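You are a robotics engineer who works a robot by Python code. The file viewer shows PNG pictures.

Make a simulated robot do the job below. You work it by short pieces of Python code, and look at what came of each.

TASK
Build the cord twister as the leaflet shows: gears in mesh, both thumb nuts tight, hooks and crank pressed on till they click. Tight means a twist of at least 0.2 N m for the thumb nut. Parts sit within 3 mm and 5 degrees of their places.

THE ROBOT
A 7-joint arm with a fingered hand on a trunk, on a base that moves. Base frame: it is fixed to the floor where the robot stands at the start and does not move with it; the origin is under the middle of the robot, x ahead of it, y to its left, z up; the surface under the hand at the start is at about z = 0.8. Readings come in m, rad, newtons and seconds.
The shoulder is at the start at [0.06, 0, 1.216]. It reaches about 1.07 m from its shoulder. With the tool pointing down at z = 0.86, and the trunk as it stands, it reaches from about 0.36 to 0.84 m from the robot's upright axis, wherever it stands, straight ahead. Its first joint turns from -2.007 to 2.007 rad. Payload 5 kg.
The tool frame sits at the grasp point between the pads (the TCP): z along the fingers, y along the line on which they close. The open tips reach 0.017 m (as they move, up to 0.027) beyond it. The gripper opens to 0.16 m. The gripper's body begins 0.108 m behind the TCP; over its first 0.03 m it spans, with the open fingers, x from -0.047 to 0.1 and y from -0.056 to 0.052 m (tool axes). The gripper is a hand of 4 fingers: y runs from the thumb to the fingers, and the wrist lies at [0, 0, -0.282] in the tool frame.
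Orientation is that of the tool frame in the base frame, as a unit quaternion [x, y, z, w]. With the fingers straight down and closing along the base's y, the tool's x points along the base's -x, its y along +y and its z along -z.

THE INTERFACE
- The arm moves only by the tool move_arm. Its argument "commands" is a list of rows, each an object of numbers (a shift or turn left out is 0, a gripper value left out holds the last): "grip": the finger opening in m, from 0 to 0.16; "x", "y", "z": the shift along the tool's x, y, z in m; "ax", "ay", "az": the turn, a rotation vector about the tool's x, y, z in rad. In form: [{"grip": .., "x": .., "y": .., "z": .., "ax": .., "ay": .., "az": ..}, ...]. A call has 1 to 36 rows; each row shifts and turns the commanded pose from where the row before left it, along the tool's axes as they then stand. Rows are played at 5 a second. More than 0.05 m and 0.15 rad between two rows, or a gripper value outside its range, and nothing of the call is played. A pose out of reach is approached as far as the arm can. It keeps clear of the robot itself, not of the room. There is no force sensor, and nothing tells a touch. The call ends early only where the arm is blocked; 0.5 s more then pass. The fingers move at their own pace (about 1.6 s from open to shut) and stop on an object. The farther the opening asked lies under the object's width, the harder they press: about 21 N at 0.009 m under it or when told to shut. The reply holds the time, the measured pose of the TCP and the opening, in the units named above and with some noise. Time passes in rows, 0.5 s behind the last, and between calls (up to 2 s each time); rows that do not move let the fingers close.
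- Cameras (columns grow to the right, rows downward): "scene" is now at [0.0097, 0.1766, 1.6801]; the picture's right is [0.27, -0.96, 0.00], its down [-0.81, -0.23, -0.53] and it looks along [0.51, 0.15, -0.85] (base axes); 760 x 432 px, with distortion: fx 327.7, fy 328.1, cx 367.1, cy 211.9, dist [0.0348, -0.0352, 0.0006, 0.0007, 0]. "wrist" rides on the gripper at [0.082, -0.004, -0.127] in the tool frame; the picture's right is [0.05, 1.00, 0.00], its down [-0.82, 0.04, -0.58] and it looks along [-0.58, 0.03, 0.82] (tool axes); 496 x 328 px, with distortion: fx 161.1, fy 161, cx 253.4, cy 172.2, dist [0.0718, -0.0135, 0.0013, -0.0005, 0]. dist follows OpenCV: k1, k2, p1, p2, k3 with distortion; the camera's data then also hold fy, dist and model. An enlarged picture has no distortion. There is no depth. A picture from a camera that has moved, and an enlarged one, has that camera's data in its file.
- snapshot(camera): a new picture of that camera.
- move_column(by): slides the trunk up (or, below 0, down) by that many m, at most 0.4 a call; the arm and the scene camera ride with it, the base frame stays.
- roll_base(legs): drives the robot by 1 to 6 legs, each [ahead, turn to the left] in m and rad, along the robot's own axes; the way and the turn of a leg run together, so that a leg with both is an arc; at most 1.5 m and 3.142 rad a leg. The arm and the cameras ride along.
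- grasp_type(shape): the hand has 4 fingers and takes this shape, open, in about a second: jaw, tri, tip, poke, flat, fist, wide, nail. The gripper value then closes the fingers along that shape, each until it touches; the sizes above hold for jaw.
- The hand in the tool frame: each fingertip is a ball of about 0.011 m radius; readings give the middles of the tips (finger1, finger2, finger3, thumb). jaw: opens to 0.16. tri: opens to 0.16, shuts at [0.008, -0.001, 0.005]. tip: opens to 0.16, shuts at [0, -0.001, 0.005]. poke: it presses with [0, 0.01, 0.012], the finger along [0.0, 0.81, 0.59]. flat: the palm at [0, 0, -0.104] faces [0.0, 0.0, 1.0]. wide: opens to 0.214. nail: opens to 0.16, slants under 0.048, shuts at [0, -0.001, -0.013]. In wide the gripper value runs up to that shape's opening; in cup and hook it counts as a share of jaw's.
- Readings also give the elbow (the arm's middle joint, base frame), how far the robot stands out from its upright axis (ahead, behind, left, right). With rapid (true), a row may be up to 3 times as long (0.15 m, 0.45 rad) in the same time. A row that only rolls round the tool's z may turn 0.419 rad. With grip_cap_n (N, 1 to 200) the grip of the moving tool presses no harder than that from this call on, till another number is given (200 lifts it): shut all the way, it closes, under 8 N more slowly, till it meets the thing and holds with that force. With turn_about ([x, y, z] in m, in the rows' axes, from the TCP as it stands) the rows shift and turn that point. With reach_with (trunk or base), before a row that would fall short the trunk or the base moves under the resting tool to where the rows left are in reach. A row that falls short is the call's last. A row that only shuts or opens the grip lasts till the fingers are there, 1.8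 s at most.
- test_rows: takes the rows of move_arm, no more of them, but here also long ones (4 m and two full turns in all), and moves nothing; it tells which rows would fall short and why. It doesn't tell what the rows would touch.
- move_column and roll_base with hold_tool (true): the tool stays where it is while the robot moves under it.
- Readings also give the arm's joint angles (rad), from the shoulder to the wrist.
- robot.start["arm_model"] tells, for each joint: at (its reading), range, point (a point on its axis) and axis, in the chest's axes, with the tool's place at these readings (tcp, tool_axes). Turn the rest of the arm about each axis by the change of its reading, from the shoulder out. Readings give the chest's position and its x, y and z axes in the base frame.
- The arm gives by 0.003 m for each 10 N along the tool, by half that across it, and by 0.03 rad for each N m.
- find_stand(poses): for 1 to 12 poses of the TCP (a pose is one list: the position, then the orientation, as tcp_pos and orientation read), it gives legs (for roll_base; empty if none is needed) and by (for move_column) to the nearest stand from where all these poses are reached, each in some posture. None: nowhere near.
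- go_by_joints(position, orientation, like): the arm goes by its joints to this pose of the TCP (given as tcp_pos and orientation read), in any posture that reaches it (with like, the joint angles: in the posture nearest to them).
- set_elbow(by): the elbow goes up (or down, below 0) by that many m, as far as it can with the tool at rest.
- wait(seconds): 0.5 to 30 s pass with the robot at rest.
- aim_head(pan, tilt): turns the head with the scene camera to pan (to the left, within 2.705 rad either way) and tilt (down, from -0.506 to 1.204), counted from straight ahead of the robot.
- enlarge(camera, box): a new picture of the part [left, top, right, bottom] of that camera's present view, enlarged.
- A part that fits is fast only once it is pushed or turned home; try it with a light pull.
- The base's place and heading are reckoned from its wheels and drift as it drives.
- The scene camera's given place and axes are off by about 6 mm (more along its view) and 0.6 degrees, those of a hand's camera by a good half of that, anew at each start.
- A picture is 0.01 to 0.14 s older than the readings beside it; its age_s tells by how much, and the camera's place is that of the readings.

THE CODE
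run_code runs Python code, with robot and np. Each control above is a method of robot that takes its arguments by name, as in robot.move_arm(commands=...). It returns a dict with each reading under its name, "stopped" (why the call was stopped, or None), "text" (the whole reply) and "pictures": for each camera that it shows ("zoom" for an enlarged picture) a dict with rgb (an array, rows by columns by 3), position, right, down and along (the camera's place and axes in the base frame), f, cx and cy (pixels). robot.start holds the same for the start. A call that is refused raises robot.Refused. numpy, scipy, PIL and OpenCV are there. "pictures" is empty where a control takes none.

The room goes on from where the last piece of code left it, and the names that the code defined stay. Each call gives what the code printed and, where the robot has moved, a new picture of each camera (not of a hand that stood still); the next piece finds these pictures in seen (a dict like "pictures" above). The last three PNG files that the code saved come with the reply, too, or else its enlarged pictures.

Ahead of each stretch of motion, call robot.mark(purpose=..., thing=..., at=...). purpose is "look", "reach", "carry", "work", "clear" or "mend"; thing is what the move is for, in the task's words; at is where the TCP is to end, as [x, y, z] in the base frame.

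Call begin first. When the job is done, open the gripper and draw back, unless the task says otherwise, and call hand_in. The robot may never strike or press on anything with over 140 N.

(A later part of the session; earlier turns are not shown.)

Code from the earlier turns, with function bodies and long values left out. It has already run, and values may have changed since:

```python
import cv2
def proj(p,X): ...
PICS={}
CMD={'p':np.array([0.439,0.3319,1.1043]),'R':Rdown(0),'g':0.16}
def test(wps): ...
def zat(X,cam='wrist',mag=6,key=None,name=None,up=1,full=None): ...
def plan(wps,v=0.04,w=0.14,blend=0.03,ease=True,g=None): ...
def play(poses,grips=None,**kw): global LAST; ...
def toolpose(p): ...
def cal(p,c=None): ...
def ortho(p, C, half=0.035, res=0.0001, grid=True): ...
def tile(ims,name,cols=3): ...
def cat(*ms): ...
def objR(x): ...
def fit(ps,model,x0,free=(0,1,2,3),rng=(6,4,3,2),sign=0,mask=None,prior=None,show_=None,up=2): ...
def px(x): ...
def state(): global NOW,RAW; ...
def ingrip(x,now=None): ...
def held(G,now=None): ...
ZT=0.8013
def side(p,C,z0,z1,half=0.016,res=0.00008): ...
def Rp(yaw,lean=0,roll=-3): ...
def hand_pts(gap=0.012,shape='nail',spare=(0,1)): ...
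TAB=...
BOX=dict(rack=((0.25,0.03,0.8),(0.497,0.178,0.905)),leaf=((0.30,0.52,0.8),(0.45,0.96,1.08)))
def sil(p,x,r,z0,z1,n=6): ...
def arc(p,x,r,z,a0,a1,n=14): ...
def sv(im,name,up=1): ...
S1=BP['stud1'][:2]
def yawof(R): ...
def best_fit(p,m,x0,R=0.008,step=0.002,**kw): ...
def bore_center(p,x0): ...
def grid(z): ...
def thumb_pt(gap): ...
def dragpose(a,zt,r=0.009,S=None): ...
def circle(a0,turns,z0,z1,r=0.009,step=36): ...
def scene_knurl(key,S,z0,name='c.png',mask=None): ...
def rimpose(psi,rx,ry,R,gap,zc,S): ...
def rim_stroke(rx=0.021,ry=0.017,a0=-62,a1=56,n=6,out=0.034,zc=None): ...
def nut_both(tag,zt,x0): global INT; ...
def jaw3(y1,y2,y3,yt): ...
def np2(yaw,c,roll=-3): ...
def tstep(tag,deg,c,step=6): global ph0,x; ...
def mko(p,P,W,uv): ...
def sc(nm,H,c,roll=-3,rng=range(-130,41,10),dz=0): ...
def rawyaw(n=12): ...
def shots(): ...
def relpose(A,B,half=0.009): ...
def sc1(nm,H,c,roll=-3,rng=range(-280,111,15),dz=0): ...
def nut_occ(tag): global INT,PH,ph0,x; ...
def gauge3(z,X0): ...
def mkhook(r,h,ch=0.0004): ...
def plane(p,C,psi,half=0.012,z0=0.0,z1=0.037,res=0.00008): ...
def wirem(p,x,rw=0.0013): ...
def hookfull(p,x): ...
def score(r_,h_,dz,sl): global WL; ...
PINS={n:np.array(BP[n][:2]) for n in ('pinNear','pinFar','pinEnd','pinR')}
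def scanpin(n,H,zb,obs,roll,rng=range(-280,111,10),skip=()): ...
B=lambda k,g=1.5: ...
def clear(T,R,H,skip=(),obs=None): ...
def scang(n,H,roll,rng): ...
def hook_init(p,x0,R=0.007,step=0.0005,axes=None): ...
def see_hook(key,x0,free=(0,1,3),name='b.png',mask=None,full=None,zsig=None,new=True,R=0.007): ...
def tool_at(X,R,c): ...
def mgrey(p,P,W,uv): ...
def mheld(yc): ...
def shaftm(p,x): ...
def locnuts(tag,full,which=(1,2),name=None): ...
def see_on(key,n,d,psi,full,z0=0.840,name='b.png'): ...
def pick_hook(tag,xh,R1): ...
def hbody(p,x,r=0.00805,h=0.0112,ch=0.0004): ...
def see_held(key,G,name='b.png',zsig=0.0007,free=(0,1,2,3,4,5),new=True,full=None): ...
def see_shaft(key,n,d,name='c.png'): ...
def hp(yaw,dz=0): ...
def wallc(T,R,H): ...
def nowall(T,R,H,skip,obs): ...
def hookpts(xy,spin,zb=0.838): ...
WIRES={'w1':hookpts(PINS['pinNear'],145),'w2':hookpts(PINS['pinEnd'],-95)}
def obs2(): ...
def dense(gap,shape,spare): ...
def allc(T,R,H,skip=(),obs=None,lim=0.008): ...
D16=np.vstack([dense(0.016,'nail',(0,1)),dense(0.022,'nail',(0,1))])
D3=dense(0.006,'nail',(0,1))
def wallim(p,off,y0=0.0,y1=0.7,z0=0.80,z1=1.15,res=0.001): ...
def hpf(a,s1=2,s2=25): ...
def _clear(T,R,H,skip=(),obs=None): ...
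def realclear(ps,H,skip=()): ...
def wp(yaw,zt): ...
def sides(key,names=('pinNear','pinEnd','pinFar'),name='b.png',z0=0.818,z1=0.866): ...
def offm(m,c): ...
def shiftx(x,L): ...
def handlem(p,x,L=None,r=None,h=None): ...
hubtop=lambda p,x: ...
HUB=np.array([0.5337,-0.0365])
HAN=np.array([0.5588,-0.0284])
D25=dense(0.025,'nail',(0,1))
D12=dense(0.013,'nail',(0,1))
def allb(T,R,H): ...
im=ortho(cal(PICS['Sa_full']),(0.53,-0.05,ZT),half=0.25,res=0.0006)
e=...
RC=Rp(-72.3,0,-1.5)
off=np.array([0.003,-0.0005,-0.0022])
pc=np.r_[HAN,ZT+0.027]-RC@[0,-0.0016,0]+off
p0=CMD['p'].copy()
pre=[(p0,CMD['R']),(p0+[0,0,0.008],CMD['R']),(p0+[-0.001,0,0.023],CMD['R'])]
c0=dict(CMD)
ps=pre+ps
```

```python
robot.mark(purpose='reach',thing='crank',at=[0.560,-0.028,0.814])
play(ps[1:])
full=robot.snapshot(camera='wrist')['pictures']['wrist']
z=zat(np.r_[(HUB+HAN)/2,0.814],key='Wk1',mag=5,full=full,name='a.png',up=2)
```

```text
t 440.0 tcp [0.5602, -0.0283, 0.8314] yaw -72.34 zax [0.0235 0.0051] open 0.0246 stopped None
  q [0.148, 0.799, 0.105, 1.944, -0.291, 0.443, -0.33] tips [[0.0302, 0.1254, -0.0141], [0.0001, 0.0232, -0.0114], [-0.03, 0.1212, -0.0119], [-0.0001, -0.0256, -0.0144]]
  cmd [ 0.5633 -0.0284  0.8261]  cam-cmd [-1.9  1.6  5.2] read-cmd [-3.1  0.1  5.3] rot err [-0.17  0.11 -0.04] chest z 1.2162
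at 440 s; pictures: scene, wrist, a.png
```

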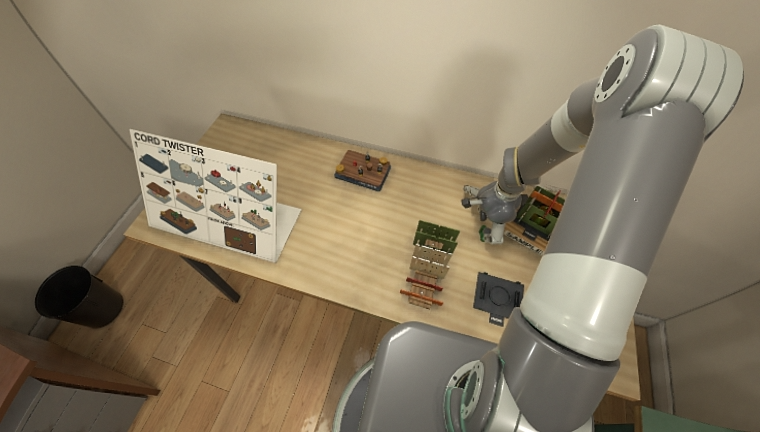

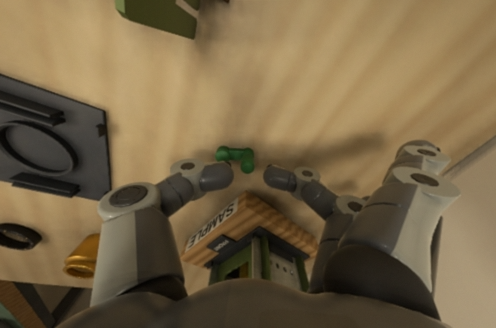

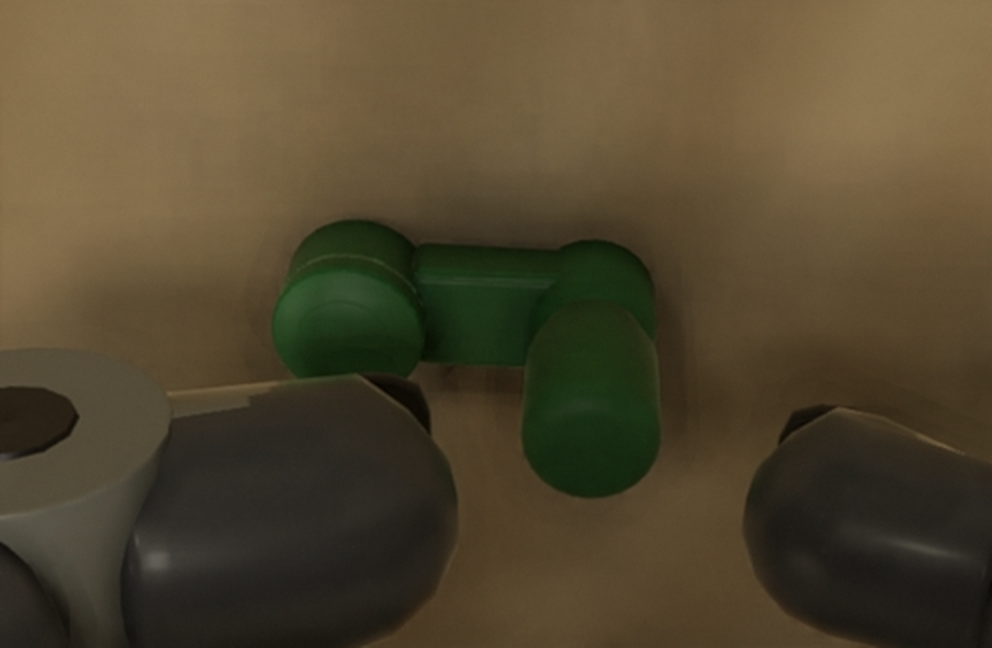

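```python
def linem(a,b,n): a=np.array(a,float); b=np.array(b,float); t=(b-a)/np.linalg.norm(b-a); return a+np.outer(np.linspace(0,1,n),b-a),np.tile(t,(n,1))
CK=dict(L=0.026,r=0.0062,h=0.031,w=0.006,t=0.006,rb=0.007)
def crankm(p,x):
    o=objR(x).T@(np.array(p['position'])-x[:3]); s=np.sign(o[1]); L=CK['L']; y=shiftx(x,L)
    hub=cat(arc(p,x,0.0079,0.0002,-75,76,20),arc(p,x,0.00785,0.0111,95,266,18),sil(p,x,0.00805,0.002,0.009,4))
    k=~((hub[0][:,0]>0.0045)&(hub[0][:,2]<0.012)); hub=(hub[0][k],hub[1][k])
    arm=linem((0.009,s*(CK['w']-0.0003),0.0003),(0.020,s*(CK['w']-0.0003),0.0003),8)
    boss=offm(arc(p,y,CK['rb']-0.0003,0.0004,-70,71,14),(L,0,0)); k=boss[0][:,0]>L-0.002; boss=(boss[0][k],boss[1][k])
    han=offm(cat(arc(p,y,CK['r']-0.0006,CK['h']-0.0006,100,261,14),sil(p,y,CK['r'],0.019,CK['h']-0.003,5)),(L,0,0))
    return cat(hub,arm,boss,han)
def occl(gap,extra=0.0005):
    H=dense(gap,'nail',(0,1))
    def m(p,P,W,uv):
        t,R=p['tool']; C=t+H[:,:3]@R.T; o=np.array(p['position']); keep=np.linalg.norm(C-o,axis=1)>0.04; C=C[keep]; r=H[keep,3]
        v=W-o; L=np.linalg.norm(v,axis=1); v=v/L[:,None]; s=(C-o)@v.T
        d=np.sqrt(np.maximum((np.linalg.norm(C-o,axis=1)**2)[:,None]-s**2,0))
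        return ~((d<(r+extra)[:,None])&(s<L[None]+0.004)&(s>0)).any(0)
    return m
p=cal(PICS['Wk1']); mk=occl(0.025)
x0=np.r_[HUB,ZT,np.radians(17.7),0,0]
xk,i=best_fit(p,crankm,x0,R=0.004,free=(0,1,3),mask=mk); print(px(xk),i)
ims=[]; xk,i=fit(p,crankm,xk,free=(0,1,3),rng=(5,3,2),mask=mk,show_=ims); print(px(xk),i)
w,i=fit(p,crankm,xk,free=(0,1,2,3),rng=(3,2,2),mask=mk); print('free z',px(w),i)
tile([np.clip(ims[0]*1.5,0,255).astype(np.uint8)],'a.png',1)
tp=toolpose(PICS['Wk1']); print('hub in tool',ingrip(xk,tp)[0]*1000,'handle',ingrip(shiftx(xk,0.026),tp)[0]*1000)
```

```text
xyz [531.   -36.76 801.3 ] spin 17.24 tilt [0. 0.] n 35 med 0.17 px inl 0.91
xyz [530.98 -36.72 801.3 ] spin 17.11 tilt [0. 0.] n 35 med 0.29 px inl 0.89
free z xyz [531.03 -36.32 802.22] spin 17.42 tilt [0. 0.] n 36 med 0.24 px inl 0.86
hub in tool [  0.8441 -32.5161  27.7197] handle [ 0.5945 -6.525  28.3549]
at 440 s; pictures: a.png
```

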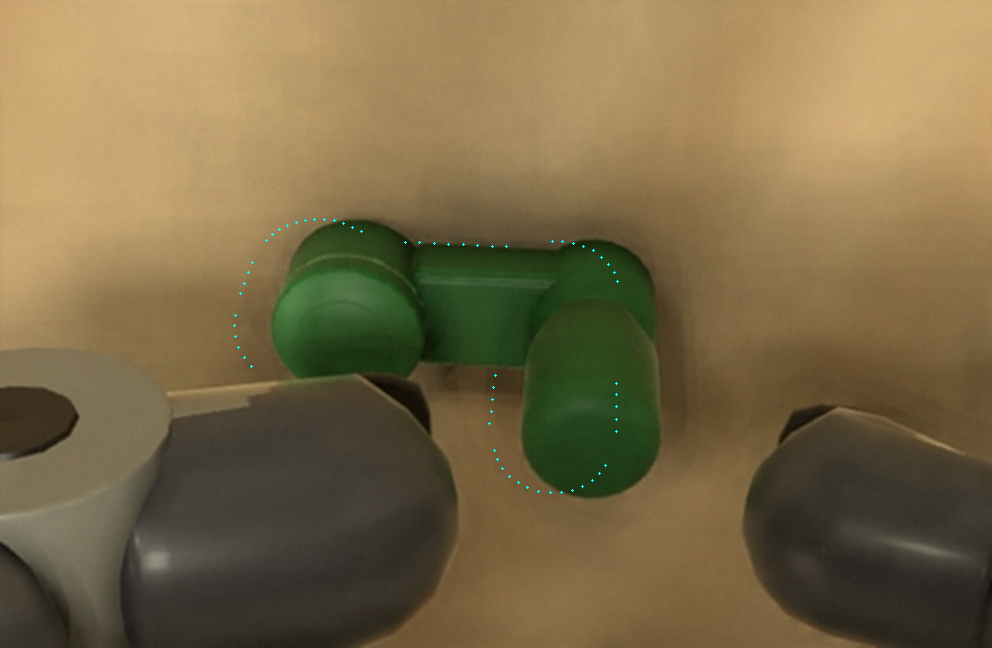

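```python
def green(p):
    q=dict(p); a=p['rgb'].astype(float); g=(a[...,1]-a[...,0]*1.0); q['rgb']=np.repeat(np.clip(100+g*3,0,255)[...,None],3,2).astype(np.uint8); return q
def draw(p,model,x,mask=None,gain=1.6,up=2):
    P,T=model(p,x); W=P@objR(x).T+x[:3]; uv=proj(p,W)
    if mask is not None: uv=uv[mask(p,P,W,uv)]
    im=cv2.resize(np.clip(p['rgb']*gain,0,255).astype(np.uint8),None,fx=up,fy=up,interpolation=cv2.INTER_CUBIC)
    for a in (uv+.5)*up-.5: cv2.circle(im,(int(round(a[0])),int(round(a[1]))),1,(255,0,255),-1)
    return im
pg_=green(p)
x0=shiftx(xk,0.004); xk,i=fit(pg_,crankm,x0,free=(0,1,3),rng=(6,4,3,2),mask=mk); print(px(xk),i)
best=[]
for r in (0.0062,0.0065,0.0068):
  for h in (0.030,0.031,0.032):
    for rb in (0.0065,0.007):
        CK.update(r=r,h=h,rb=rb); w,i=fit(pg_,crankm,xk,free=(0,1,3),rng=(3,2),mask=mk); best.append((float(i.split()[3]),r,h,rb,i,w))
best.sort(key=lambda b:b[0])
for b in best[:4]: print(b[:5],px(b[5]))
CK.update(r=best[0][1],h=best[0][2],rb=best[0][3]); xk=best[0][5]
w,i=fit(pg_,crankm,xk,free=(0,1,2,3),rng=(3,2,2),mask=mk); print('free z',px(w),i)
sv(draw(p,crankm,xk,mk),'a.png')
print('hub in tool',ingrip(xk,tp)[0]*1000,'handle',ingrip(shiftx(xk,0.026),tp)[0]*1000)
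```

```text
xyz [534.84 -35.43 801.3 ] spin 16.23 tilt [0. 0.] n 56 med 0.47 px inl 0.59
(0.31, 0.0068, 0.03, 0.007, 'n 58 med 0.31 px inl 0.74') xyz [534.6  -35.52 801.3 ] spin 15.79 tilt [0. 0.]
(0.35, 0.0068, 0.03, 0.0065, 'n 60 med 0.35 px inl 0.77') xyz [534.59 -35.52 801.3 ] spin 15.78 tilt [0. 0.]
(0.39, 0.0062, 0.031, 0.0065, 'n 50 med 0.39 px inl 0.72') xyz [534.74 -35.48 801.3 ] spin 16.05 tilt [0. 0.]
(0.41, 0.0065, 0.031, 0.0065, 'n 57 med 0.41 px inl 0.72') xyz [534.7  -35.53 801.3 ] spin 16.64 tilt [0. 0.]
free z xyz [534.61 -35.57 801.2 ] spin 15.75 tilt [0. 0.] n 58 med 0.31 px inl 0.76
hub in tool [  0.8886 -28.7012  27.8128] handle [ 0.0432 -2.7227 28.4486]
at 440 s; pictures: a.png
```

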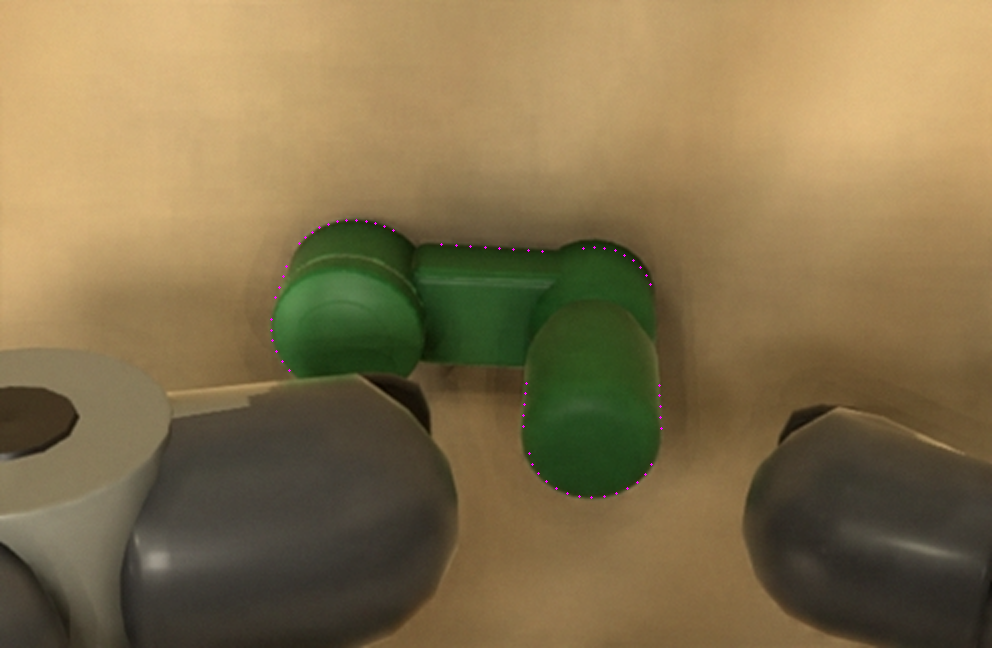

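```python
CK.update(r=0.0068,h=0.031,rb=0.007)
xk,i=fit(pg_,crankm,xk,free=(0,1,3),rng=(4,3,2),mask=mk); print(px(xk),i)
xk[3]=np.radians(17.1)
Xh=shiftx(xk,0.026)[:3]+[0,0,0.0265]
# offset from the picture's own tool pose
t_,R_=toolpose(PICS['Wk1']); offk=CMD['p']-(t_+NOW[0])/2
pg=Xh-RC@np.array([0.0004,-0.0018,-0.013])+CMD['p']-t_
print(pg-CMD['p'],t_-NOW[0])
p0=CMD['p'].copy()
ps=[(p0+(pg-p0)*f,RC) for f in (0.45,0.85,1.0)]+[(pg,RC)]*2
play(ps,[0.025]*3+[0.0]*2,grip_cap_n=4)
full=robot.snapshot(camera='wrist')['pictures']['wrist']
z=zat(np.r_[(HUB+HAN)/2,0.812],key='Wk2',mag=5,full=full); p=cal(z); mk=occl(0.0135)
xk2,i=fit(green(p),crankm,xk,free=(0,1,3),rng=(9,6,4,3,2),mask=mk); print(px(xk2),i)
sv(draw(p,crankm,xk2,mk),'a.png'); tp=toolpose(z); print('hub in tool',ingrip(xk2,tp)[0]*1000,'handle',ingrip(shiftx(xk2,0.026),tp)[0]*1000)
```

```text
xyz [534.55 -35.62 801.3 ] spin 17.47 tilt [0. 0.] n 63 med 0.51 px inl 0.79
[ 0.      0.0001 -0.015 ] [ 0. -0.  0.]
t 442.6 tcp [0.5588, -0.0285, 0.8155] yaw -72.34 zax [0.0235 0.0051] open 0.0091 stopped None
  q [0.141, 0.834, 0.098, 1.934, -0.288, 0.414, -0.318] tips [[0.0302, 0.1098, -0.003], [-0.0001, 0.0141, -0.0103], [-0.0308, 0.112, -0.0047], [-0.0008, -0.0181, -0.0144]]
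  cmd [ 0.5633 -0.0283  0.8112]  cam-cmd [-2.4  0.9  5. ] read-cmd [-4.5 -0.2  4.3] rot err [-0.11  0.11 -0.06] chest z 1.2162
xyz [533.54 -36.52 801.3 ] spin 16.79 tilt [0. 0.] n 50 med 0.77 px inl 0.50
hub in tool [  0.258  -28.9742  12.4349] handle [-0.13  -2.985 13.074]
at 443 s; pictures: scene, wrist, a.png
```

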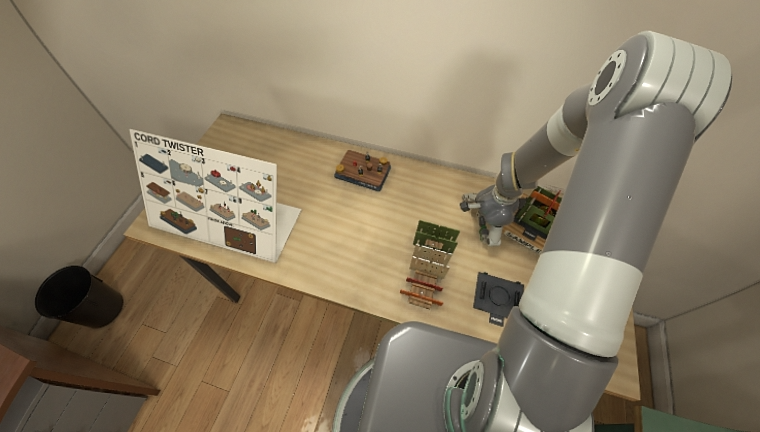

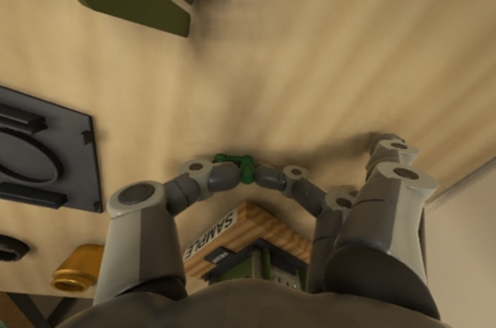

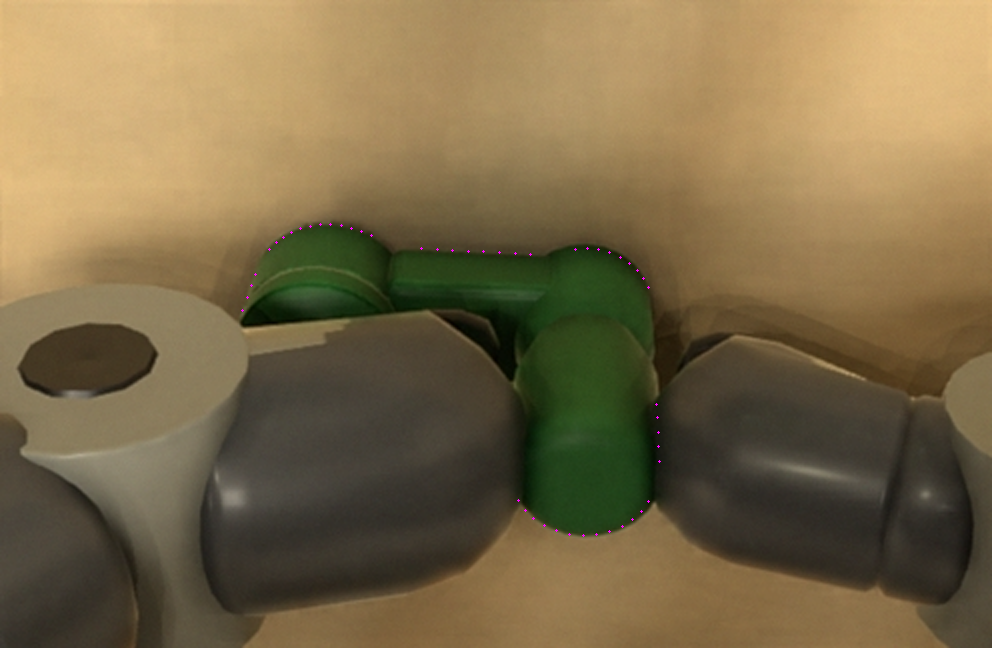

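```python
GK=ingrip(xk2,tp)
robot.mark(purpose='carry',thing='crank',at=[0.686,0.436,0.853])
p0=CMD['p'].copy()
play([(p0+[0,0,dz],RC) for dz in (0.005,0.013,0.024)])
def see_crank(key,G,full=None,free=(0,1,3),name='a.png',gap=0.0135,rng=(9,6,4,3,2)):
    x0=held(G); z=zat(shiftx(x0,0.012)[:3]+[0,0,0.006],key=key,mag=5,full=full); p=cal(z); tp=toolpose(z); x0=held(G,tp); mk=occl(gap)
    x,i=fit(green(p),crankm,x0,free=free,rng=rng,mask=mk); print(key,px(x),i,'hub in tool',(ingrip(x,tp)[0]*1000).round(2))
    w,i=fit(green(p),crankm,x,free=(0,1,2,3,4,5),rng=(4,3,2),mask=mk,prior=lambda v:[(v[2]-x0[2])/0.001,v[4]/0.1,v[5]/0.1]); print('  all free',px(w),i,(ingrip(w,tp)[0]*1000).round(2))
    if name: sv(draw(p,crankm,x,mk),name)
    return x
xk3=see_crank('Wk3',GK)
```

```text
t 443.6 tcp [0.559, -0.0284, 0.8395] yaw -72.34 zax [0.0263 0.0055] open 0.0091 stopped None
  q [0.15, 0.778, 0.108, 1.951, -0.293, 0.457, -0.335] tips [[0.0298, 0.1069, -0.001], [-0.0001, 0.0141, -0.0103], [-0.0294, 0.1075, -0.0008], [-0.0008, -0.0181, -0.0144]]
  cmd [ 0.5633 -0.0283  0.8352]  cam-cmd [-2.5  1.3  4.8] read-cmd [-4.3 -0.1  4.3] rot err [-0.09  0.03 -0.07] chest z 1.2162
Wk3 xyz [533.78 -36.34 825.2 ] spin 16.75 tilt [ 0.01 -0.08] n 48 med 0.68 px inl 0.65 hub in tool [  0.18 -28.78  12.44]
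  all free xyz [533.42 -36.33 825.19] spin 17.16 tilt [1.19 1.35] n 49 med 0.13 px inl 0.82 [  0.31 -29.12  12.44]
at 444 s; pictures: scene, wrist, a.png
```

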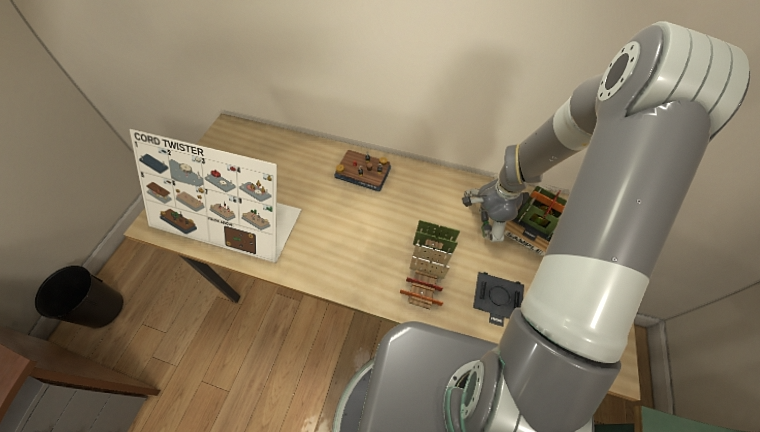

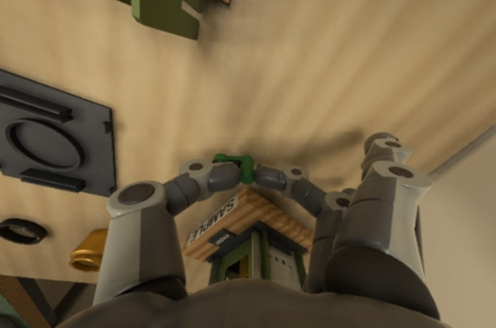

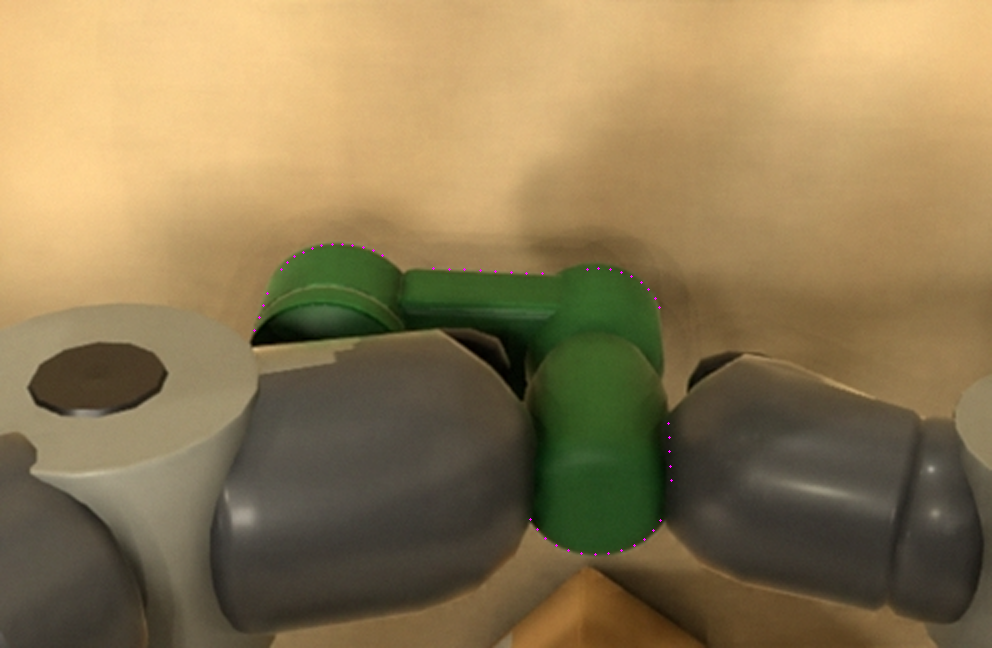

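```python
RK=Rp(6,0,-1.5); off=np.array([0.002,-0.0005,-0.0024])
pa=np.r_[PINS['pinR'],0.850]-RK@np.array([0.0003,-0.0289,0.0124])+off
p0=CMD['p'].copy()
ps=plan([(p0+[0.008,0.03,0.06],Rp(-66,0,-1.5),0.03),(pa+[0,-0.006,0.04],RK,0.04),(pa,RK,0.015)],blend=0.025)
Hk=np.vstack([hand_pts(0.0135,'nail',(0,1)),[[0,-0.029,0.0075,0.009],[0,-0.016,0.0075,0.0075],[0,-0.003,0.0075,0.008]]])
TAB.pop('crank',None)
print(len(ps),realclear(ps,Hk,('red',)),test(ps)[:40])
for p,R in ps[-7:]: print(p.round(4),round(yawof(R),1),allc(p-off,R,Hk,('crank',),lim=0.02))
```

```text
17 (np.float64(0.015061996230517362), 'hookFar', 16) every row is in reach
fingertips at the 
[0.6572 0.3156 0.8993] -13.2 
[0.6675 0.3533 0.8998] -6.9 w2 19.6
[0.6778 0.391  0.9002] -0.6 
[0.6873 0.4263 0.8953] 6.0 
[0.6885 0.4327 0.8825] 6.0 
[0.6885 0.4349 0.868 ] 6.0 red_top 7.1 red 15.1
[0.6885 0.436  0.8608] 6.0 red_top -0.1 red 7.9 plate 16.1 stud1 17.6
at 444 s; pictures: scene, wrist
```

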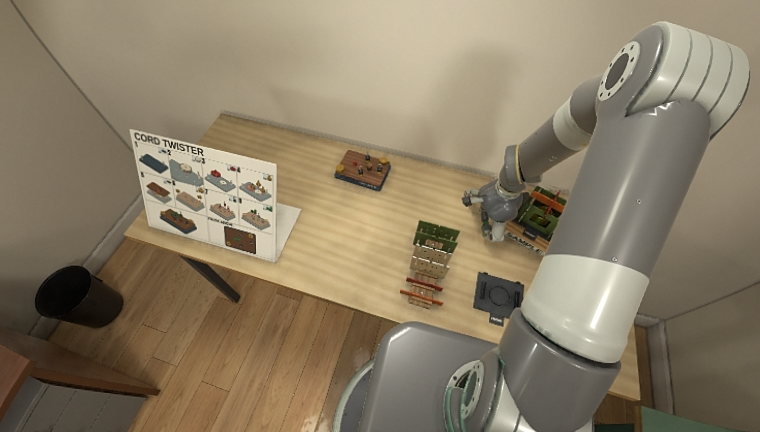

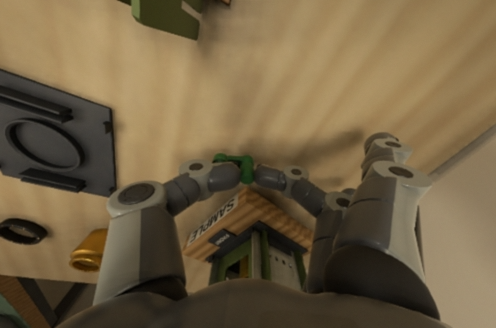

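```python
play(ps)
full=robot.snapshot(camera='wrist')['pictures']['wrist']
xk4=see_crank('Wk4',GK,full=full)
d=locnuts('k4',full)
z=zat(np.r_[PINS['pinR'],0.843],key='Wk4s',full=full)
sh=see_shaft('Wk4s','pinR',d)
print('hub - shaft',((xk4[:3]-sh[:3])*1000).round(2))
```

```text
t 447.4 tcp [0.6846, 0.437, 0.8645] yaw 5.85 zax [-0.0012  0.024 ] open 0.0091 stopped None
  q [-0.48, 1.342, 0.37, 0.682, -0.756, 1.354, -1.333] tips [[0.0298, 0.1069, -0.001], [-0.0002, 0.013, -0.0119], [-0.0294, 0.1075, -0.0008], [-0.0008, -0.0181, -0.0144]]
  cmd [0.6885 0.436  0.8608]  cam-cmd [-4.6  1.   4. ] read-cmd [-3.9  1.   3.7] rot err [-0.05 -0.07 -0.27] chest z 1.2159
Wk4 xyz [688.5  408.15 850.32] spin 94.65 tilt [0.03 0.02] n 50 med 0.64 px inl 0.54 hub in tool [ -0.05 -29.02  12.43]
  all free xyz [687.53 408.24 852.22] spin 94.49 tilt [-0.44 -1.02] n 48 med 0.24 px inl 0.79 [  0.91 -28.8   10.53]
nut 1 shift [ 0.53 -0.49] phase 19.0 n 137 med 0.17 px inl 0.96 | free z [ 0.62 -0.45 -0.25]
nut 2 shift [ 1.08 -0.75] phase 19.6 n 122 med 0.12 px inl 0.97 | free z [ 1.37 -1.01 -0.36]
base shift [ 0.43 -0.52  0.42] n 259 med 0.51 px inl 0.68
shaft xyz [689.8  407.35 838.42] spin 0.00 tilt [0. 0.] n 35 med 0.22 px inl 0.83 rel. to nominal [ 0.16 -0.18]
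hub - shaft [-1.3  0.8 11.9]
at 447 s; pictures: scene, wrist, a.png, c.png
```

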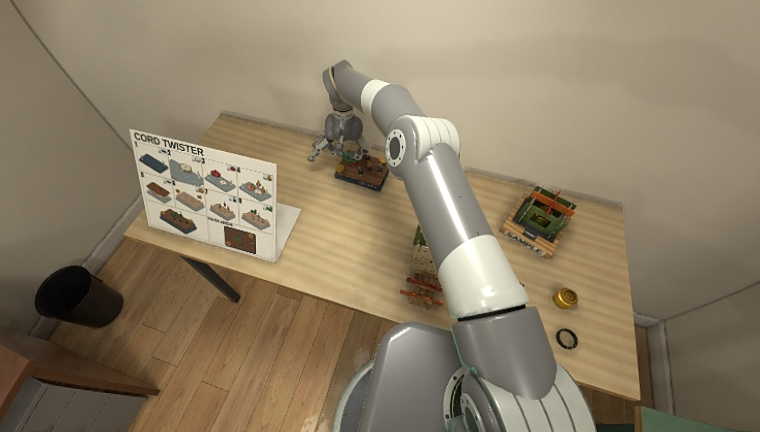

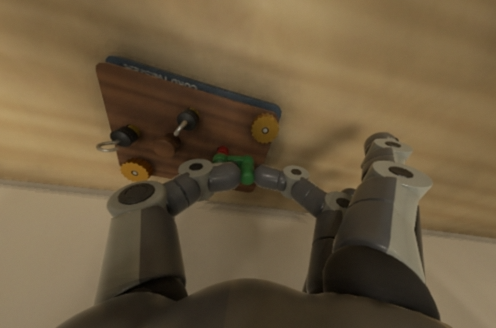

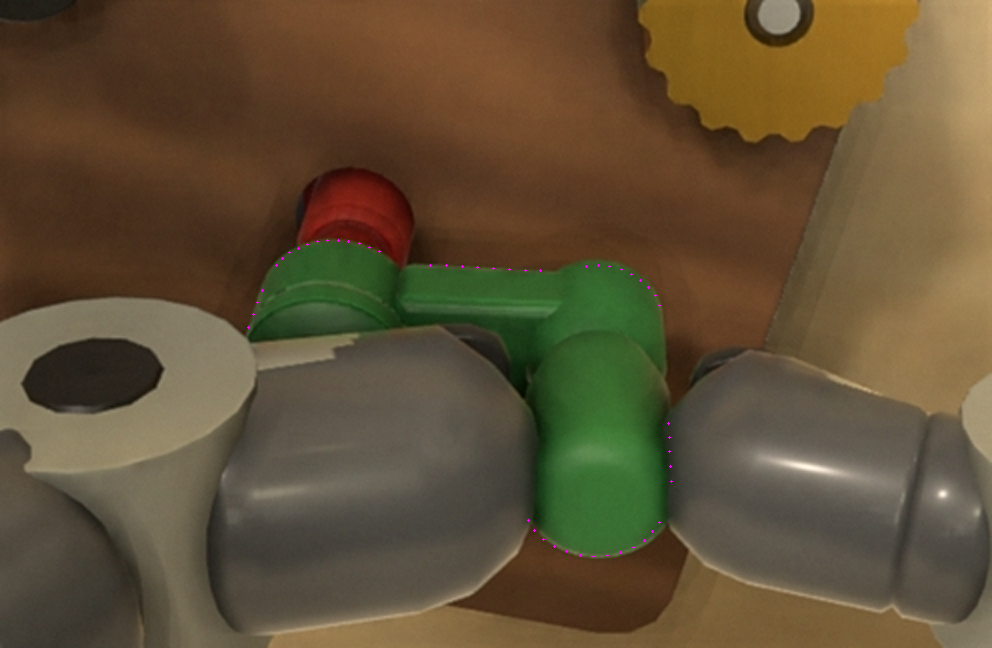

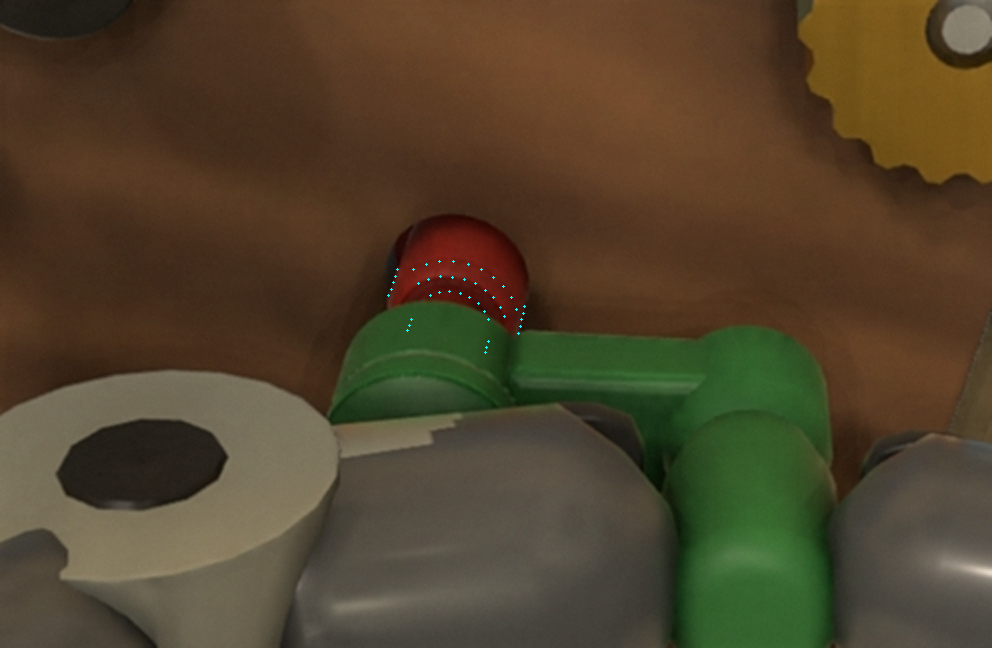

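```python
sh=see_shaft('Wk4s','pinR',np.array([0.0008,-0.0006,-0.0003]),name='c.png'); e=xk4[:3]-sh[:3]; print(e*1000)
SHrel=sh[:2]-(S1+np.array([0.00062,-0.00045]))
p0=CMD['p'].copy()
play([(p0+[-e[0],-e[1],-0.002],RK)])
full=robot.snapshot(camera='wrist')['pictures']['wrist']
xk5=see_crank('Wk5',GK,full=full)
d=locnuts('k5',full,which=(1,))
z=zat(np.r_[PINS['pinR'],0.843],key='Wk5s',full=full)
sh=see_shaft('Wk5s','pinR',d)
print('hub - shaft',((xk5[:3]-sh[:3])*1000).round(2),'by nut 1',((xk5[:2]-S1-d[:2]-SHrel)*1000).round(2))
```

```text
shaft xyz [690.19 407.28 837.7 ] spin 0.00 tilt [0. 0.] n 36 med 0.21 px inl 0.81 rel. to nominal [ 0.17 -0.17]
[-1.6842  0.8703 12.617 ]
t 448.1 tcp [0.6867, 0.4361, 0.8619] yaw 5.73 zax [0.0007 0.0261] open 0.0092 stopped None
  q [-0.48, 1.354, 0.37, 0.661, -0.756, 1.361, -1.34] tips [[0.0298, 0.1069, -0.001], [-0.0002, 0.013, -0.0119], [-0.0294, 0.1075, -0.0008], [-0.0008, -0.0181, -0.0144]]
  cmd [0.6902 0.4351 0.8588]  cam-cmd [-3.2  1.5  2.2] read-cmd [-3.5  1.   3.1] rot err [-0.09 -0.07 -0.28] chest z 1.2159
Wk5 xyz [690.62 407.77 847.46] spin 93.71 tilt [ 0.05 -0.01] n 47 med 0.15 px inl 0.79 hub in tool [  0.11 -28.68  12.44]
  all free xyz [690.55 407.68 847.35] spin 94.89 tilt [-0.34  1.77] n 49 med 0.12 px inl 0.80 [  0.18 -28.77  12.55]
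nut 1 shift [ 0.32 -0.54] phase 19.0 n 137 med 0.21 px inl 0.96 | free z [ 0.49 -0.47 -0.46]
base shift [ 0.48 -0.47 -0.45] n 136 med 0.13 px inl 0.96
shaft xyz [690.07 407.25 837.55] spin 0.00 tilt [0. 0.] n 36 med 0.20 px inl 0.92 rel. to nominal [ 0.37 -0.33]
hub - shaft [0.54 0.52 9.91] by nut 1 [0.56 0.51]
at 448 s; pictures: scene, wrist, a.png, c.png
```

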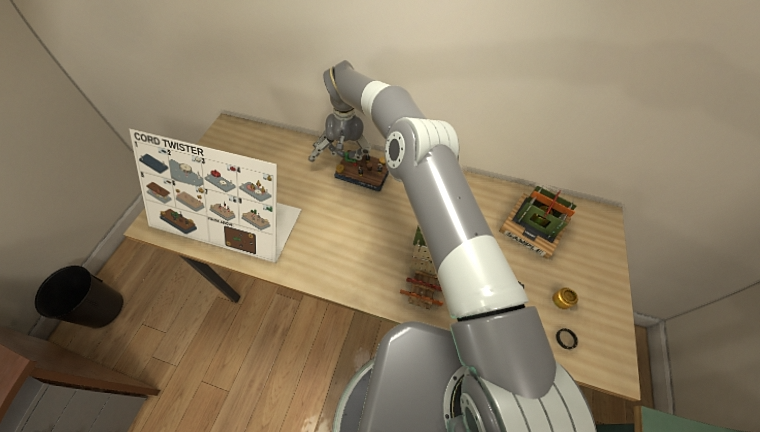

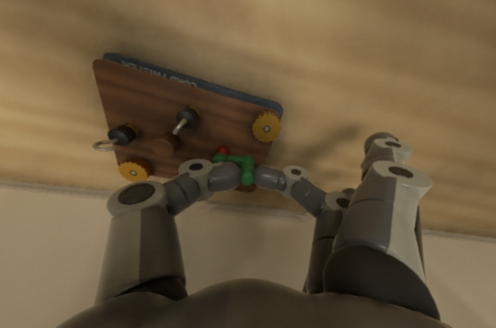

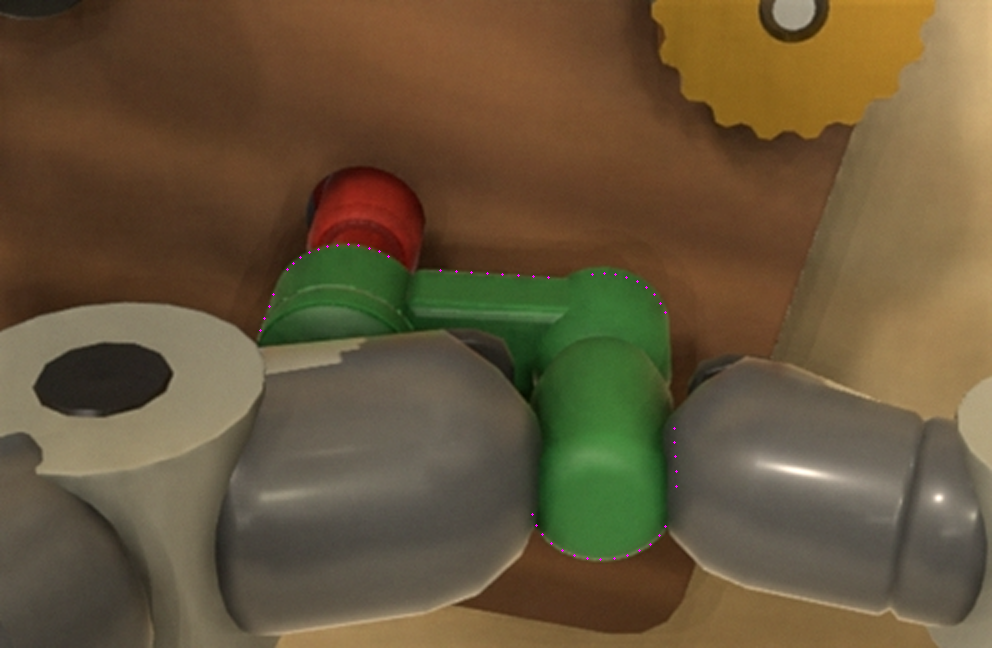

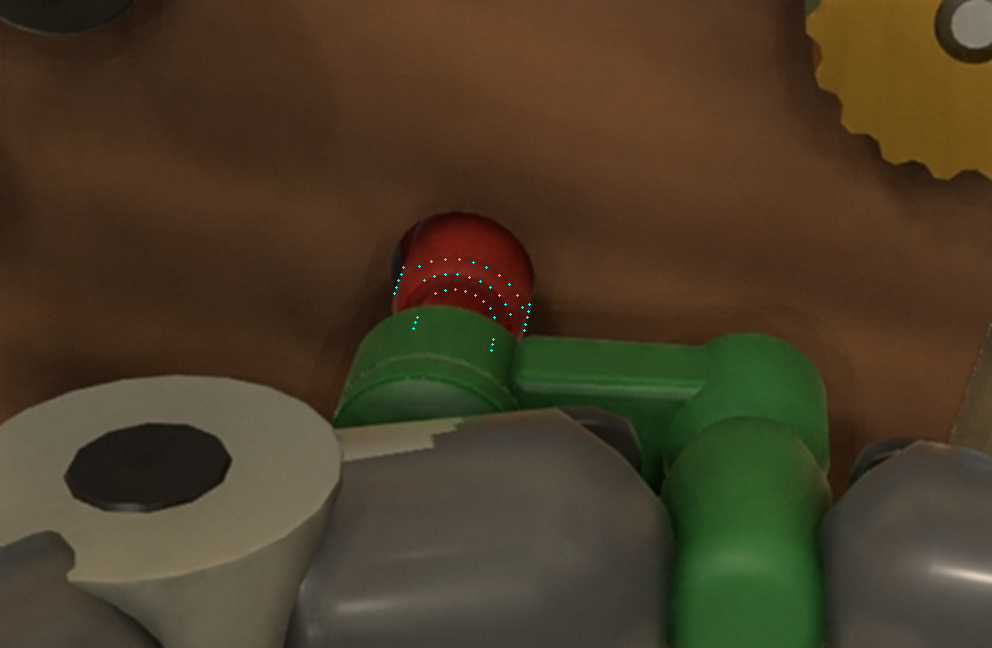

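```python
p0=CMD['p'].copy(); dl=np.array([-0.0004,-0.0005,0])
play([(p0+dl+[0,0,dz],RK) for dz in (-0.001,-0.004,-0.0074)])
full=robot.snapshot(camera='wrist')['pictures']['wrist']
xk6=see_crank('Wk6',GK,full=full)
d=locnuts('k6',full,which=(1,))
print('by nut 1',((xk6[:2]-S1-d[:2]-SHrel)*1000).round(2),'above shoulder',(xk6[2]-0.838-d[2])*1000)
a=zat((0.69,0.40,0.84),cam='scene',key='Sk6',name='c.png',up=1.5)
```

```text
t 449.1 tcp [0.6866, 0.4358, 0.8547] yaw 5.84 zax [-0.0072  0.0237] open 0.0099 stopped None
  q [-0.485, 1.377, 0.367, 0.632, -0.756, 1.379, -1.356] tips [[0.0298, 0.1069, -0.001], [-0.0002, 0.013, -0.0119], [-0.0294, 0.1075, -0.0008], [-0.0003, -0.0188, -0.0146]]
  cmd [0.6898 0.4346 0.8514]  cam-cmd [-3.6  3.1  3.7] read-cmd [-3.2  1.2  3.3] rot err [-0.06  0.4  -0.11] chest z 1.216
Wk6 xyz [691.11 407.5  840.64] spin 95.13 tilt [0.02 0.32] n 43 med 0.71 px inl 0.51 hub in tool [ -0.78 -29.17  12.43]
  all free xyz [689.95 407.09 842.85] spin 94.77 tilt [-1.08  0.26] n 47 med 0.47 px inl 0.66 [  0.43 -29.4   10.22]
nut 1 shift [-0.23 -0.54] phase 18.7 n 136 med 0.66 px inl 0.60 | free z [ 0.4  -0.28 -1.7 ]
base shift [ 0.35 -0.3  -1.56] n 137 med 0.29 px inl 0.95
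by nut 1 [1.19 0.06] above shoulder 4.193409149791161
at 449 s; pictures: scene, wrist, a.png, c.png
```

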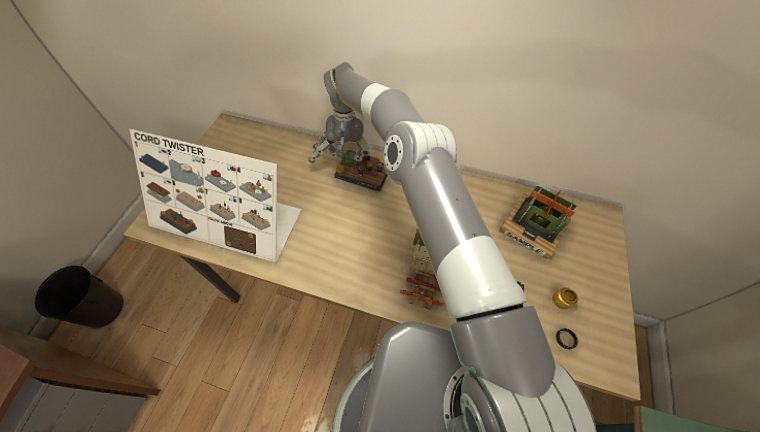

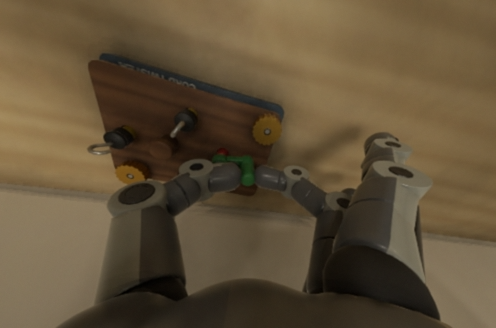

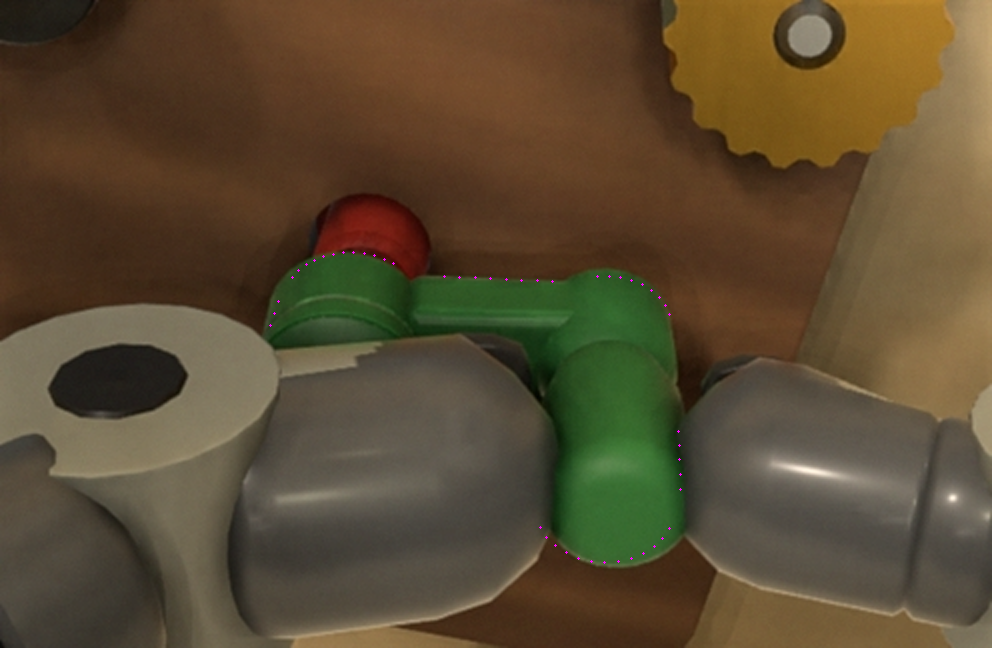

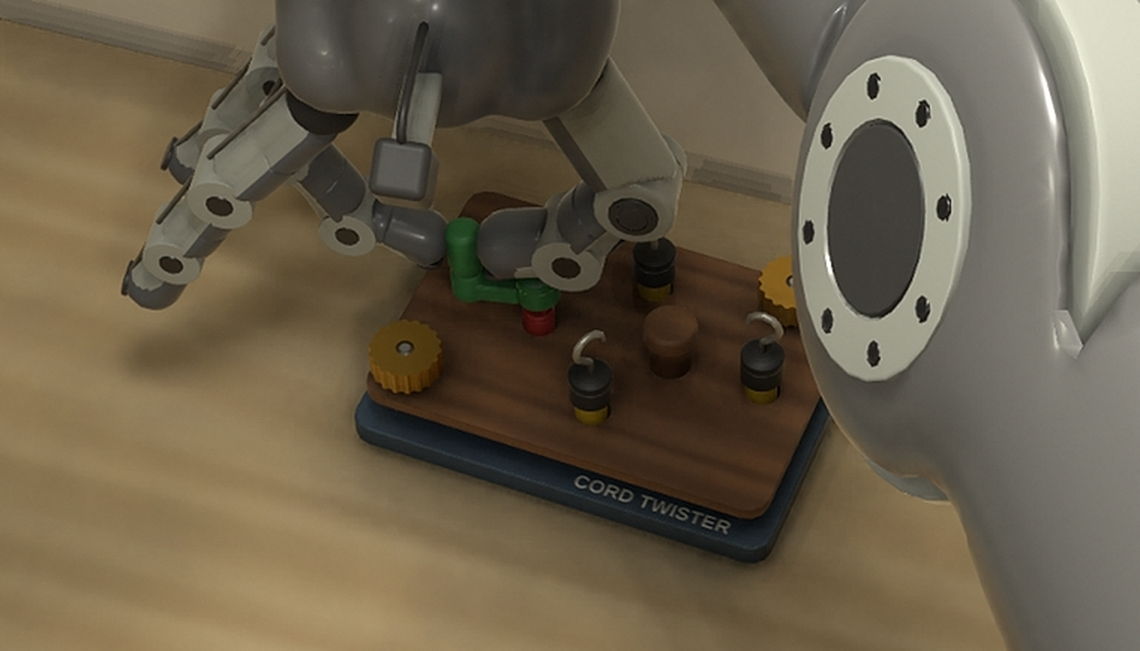

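```python
p=cal(PICS['Sk6'])
sv(np.hstack([np.clip(side(p,PINS['pinNear'],0.818,0.875,half=0.012,res=0.00008)*1.8,0,255).astype(np.uint8),np.clip(side(p,PINS['pinR']+[0,0.011],0.818,0.875,half=0.027,res=0.00008)*1.8,0,255).astype(np.uint8)]),'b.png')
p=cal(PICS['Wk6']); tp=toolpose(PICS['Wk6']); mk=occl(0.0135); best=[]
for tx in (-8,-4,0,4):
  for dz in (0,0.002,0.004):
    x0=xk6.copy(); x0[2]+=dz; x0[0]-=dz*0.55; x0[4]=np.radians(tx); x0[5]=0
    w,i=fit(green(p),crankm,x0,free=(0,1,2,3,4,5),rng=(8,6,4,3,2),mask=mk); best.append((float(i.split()[-1])*int(i.split()[1]),w,i))
best.sort(key=lambda b:-b[0])
for b in best[:5]: print(px(b[1]),b[2],(ingrip(b[1],tp)[0]*1000).round(2))
sv(draw(p,crankm,best[0][1],mk),'a.png')
```

```text
xyz [689.42 407.11 843.79] spin 93.84 tilt [-2.82  0.17] n 51 med 0.23 px inl 0.84 [  0.96 -29.3    9.28]
xyz [689.41 407.11 843.81] spin 93.83 tilt [-2.81  0.14] n 51 med 0.22 px inl 0.80 [  0.97 -29.3    9.26]
xyz [689.4  407.11 843.83] spin 93.83 tilt [-2.81  0.12] n 50 med 0.23 px inl 0.80 [  0.98 -29.3    9.24]
xyz [689.37 407.12 843.88] spin 93.83 tilt [-2.8   0.08] n 49 med 0.21 px inl 0.80 [  1.   -29.29   9.18]
xyz [688.78 407.47 844.22] spin 96.40 tilt [1.86 4.81] n 45 med 0.30 px inl 0.73 [  1.55 -28.87   8.86]
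at 449 s; pictures: b.png, a.png
```

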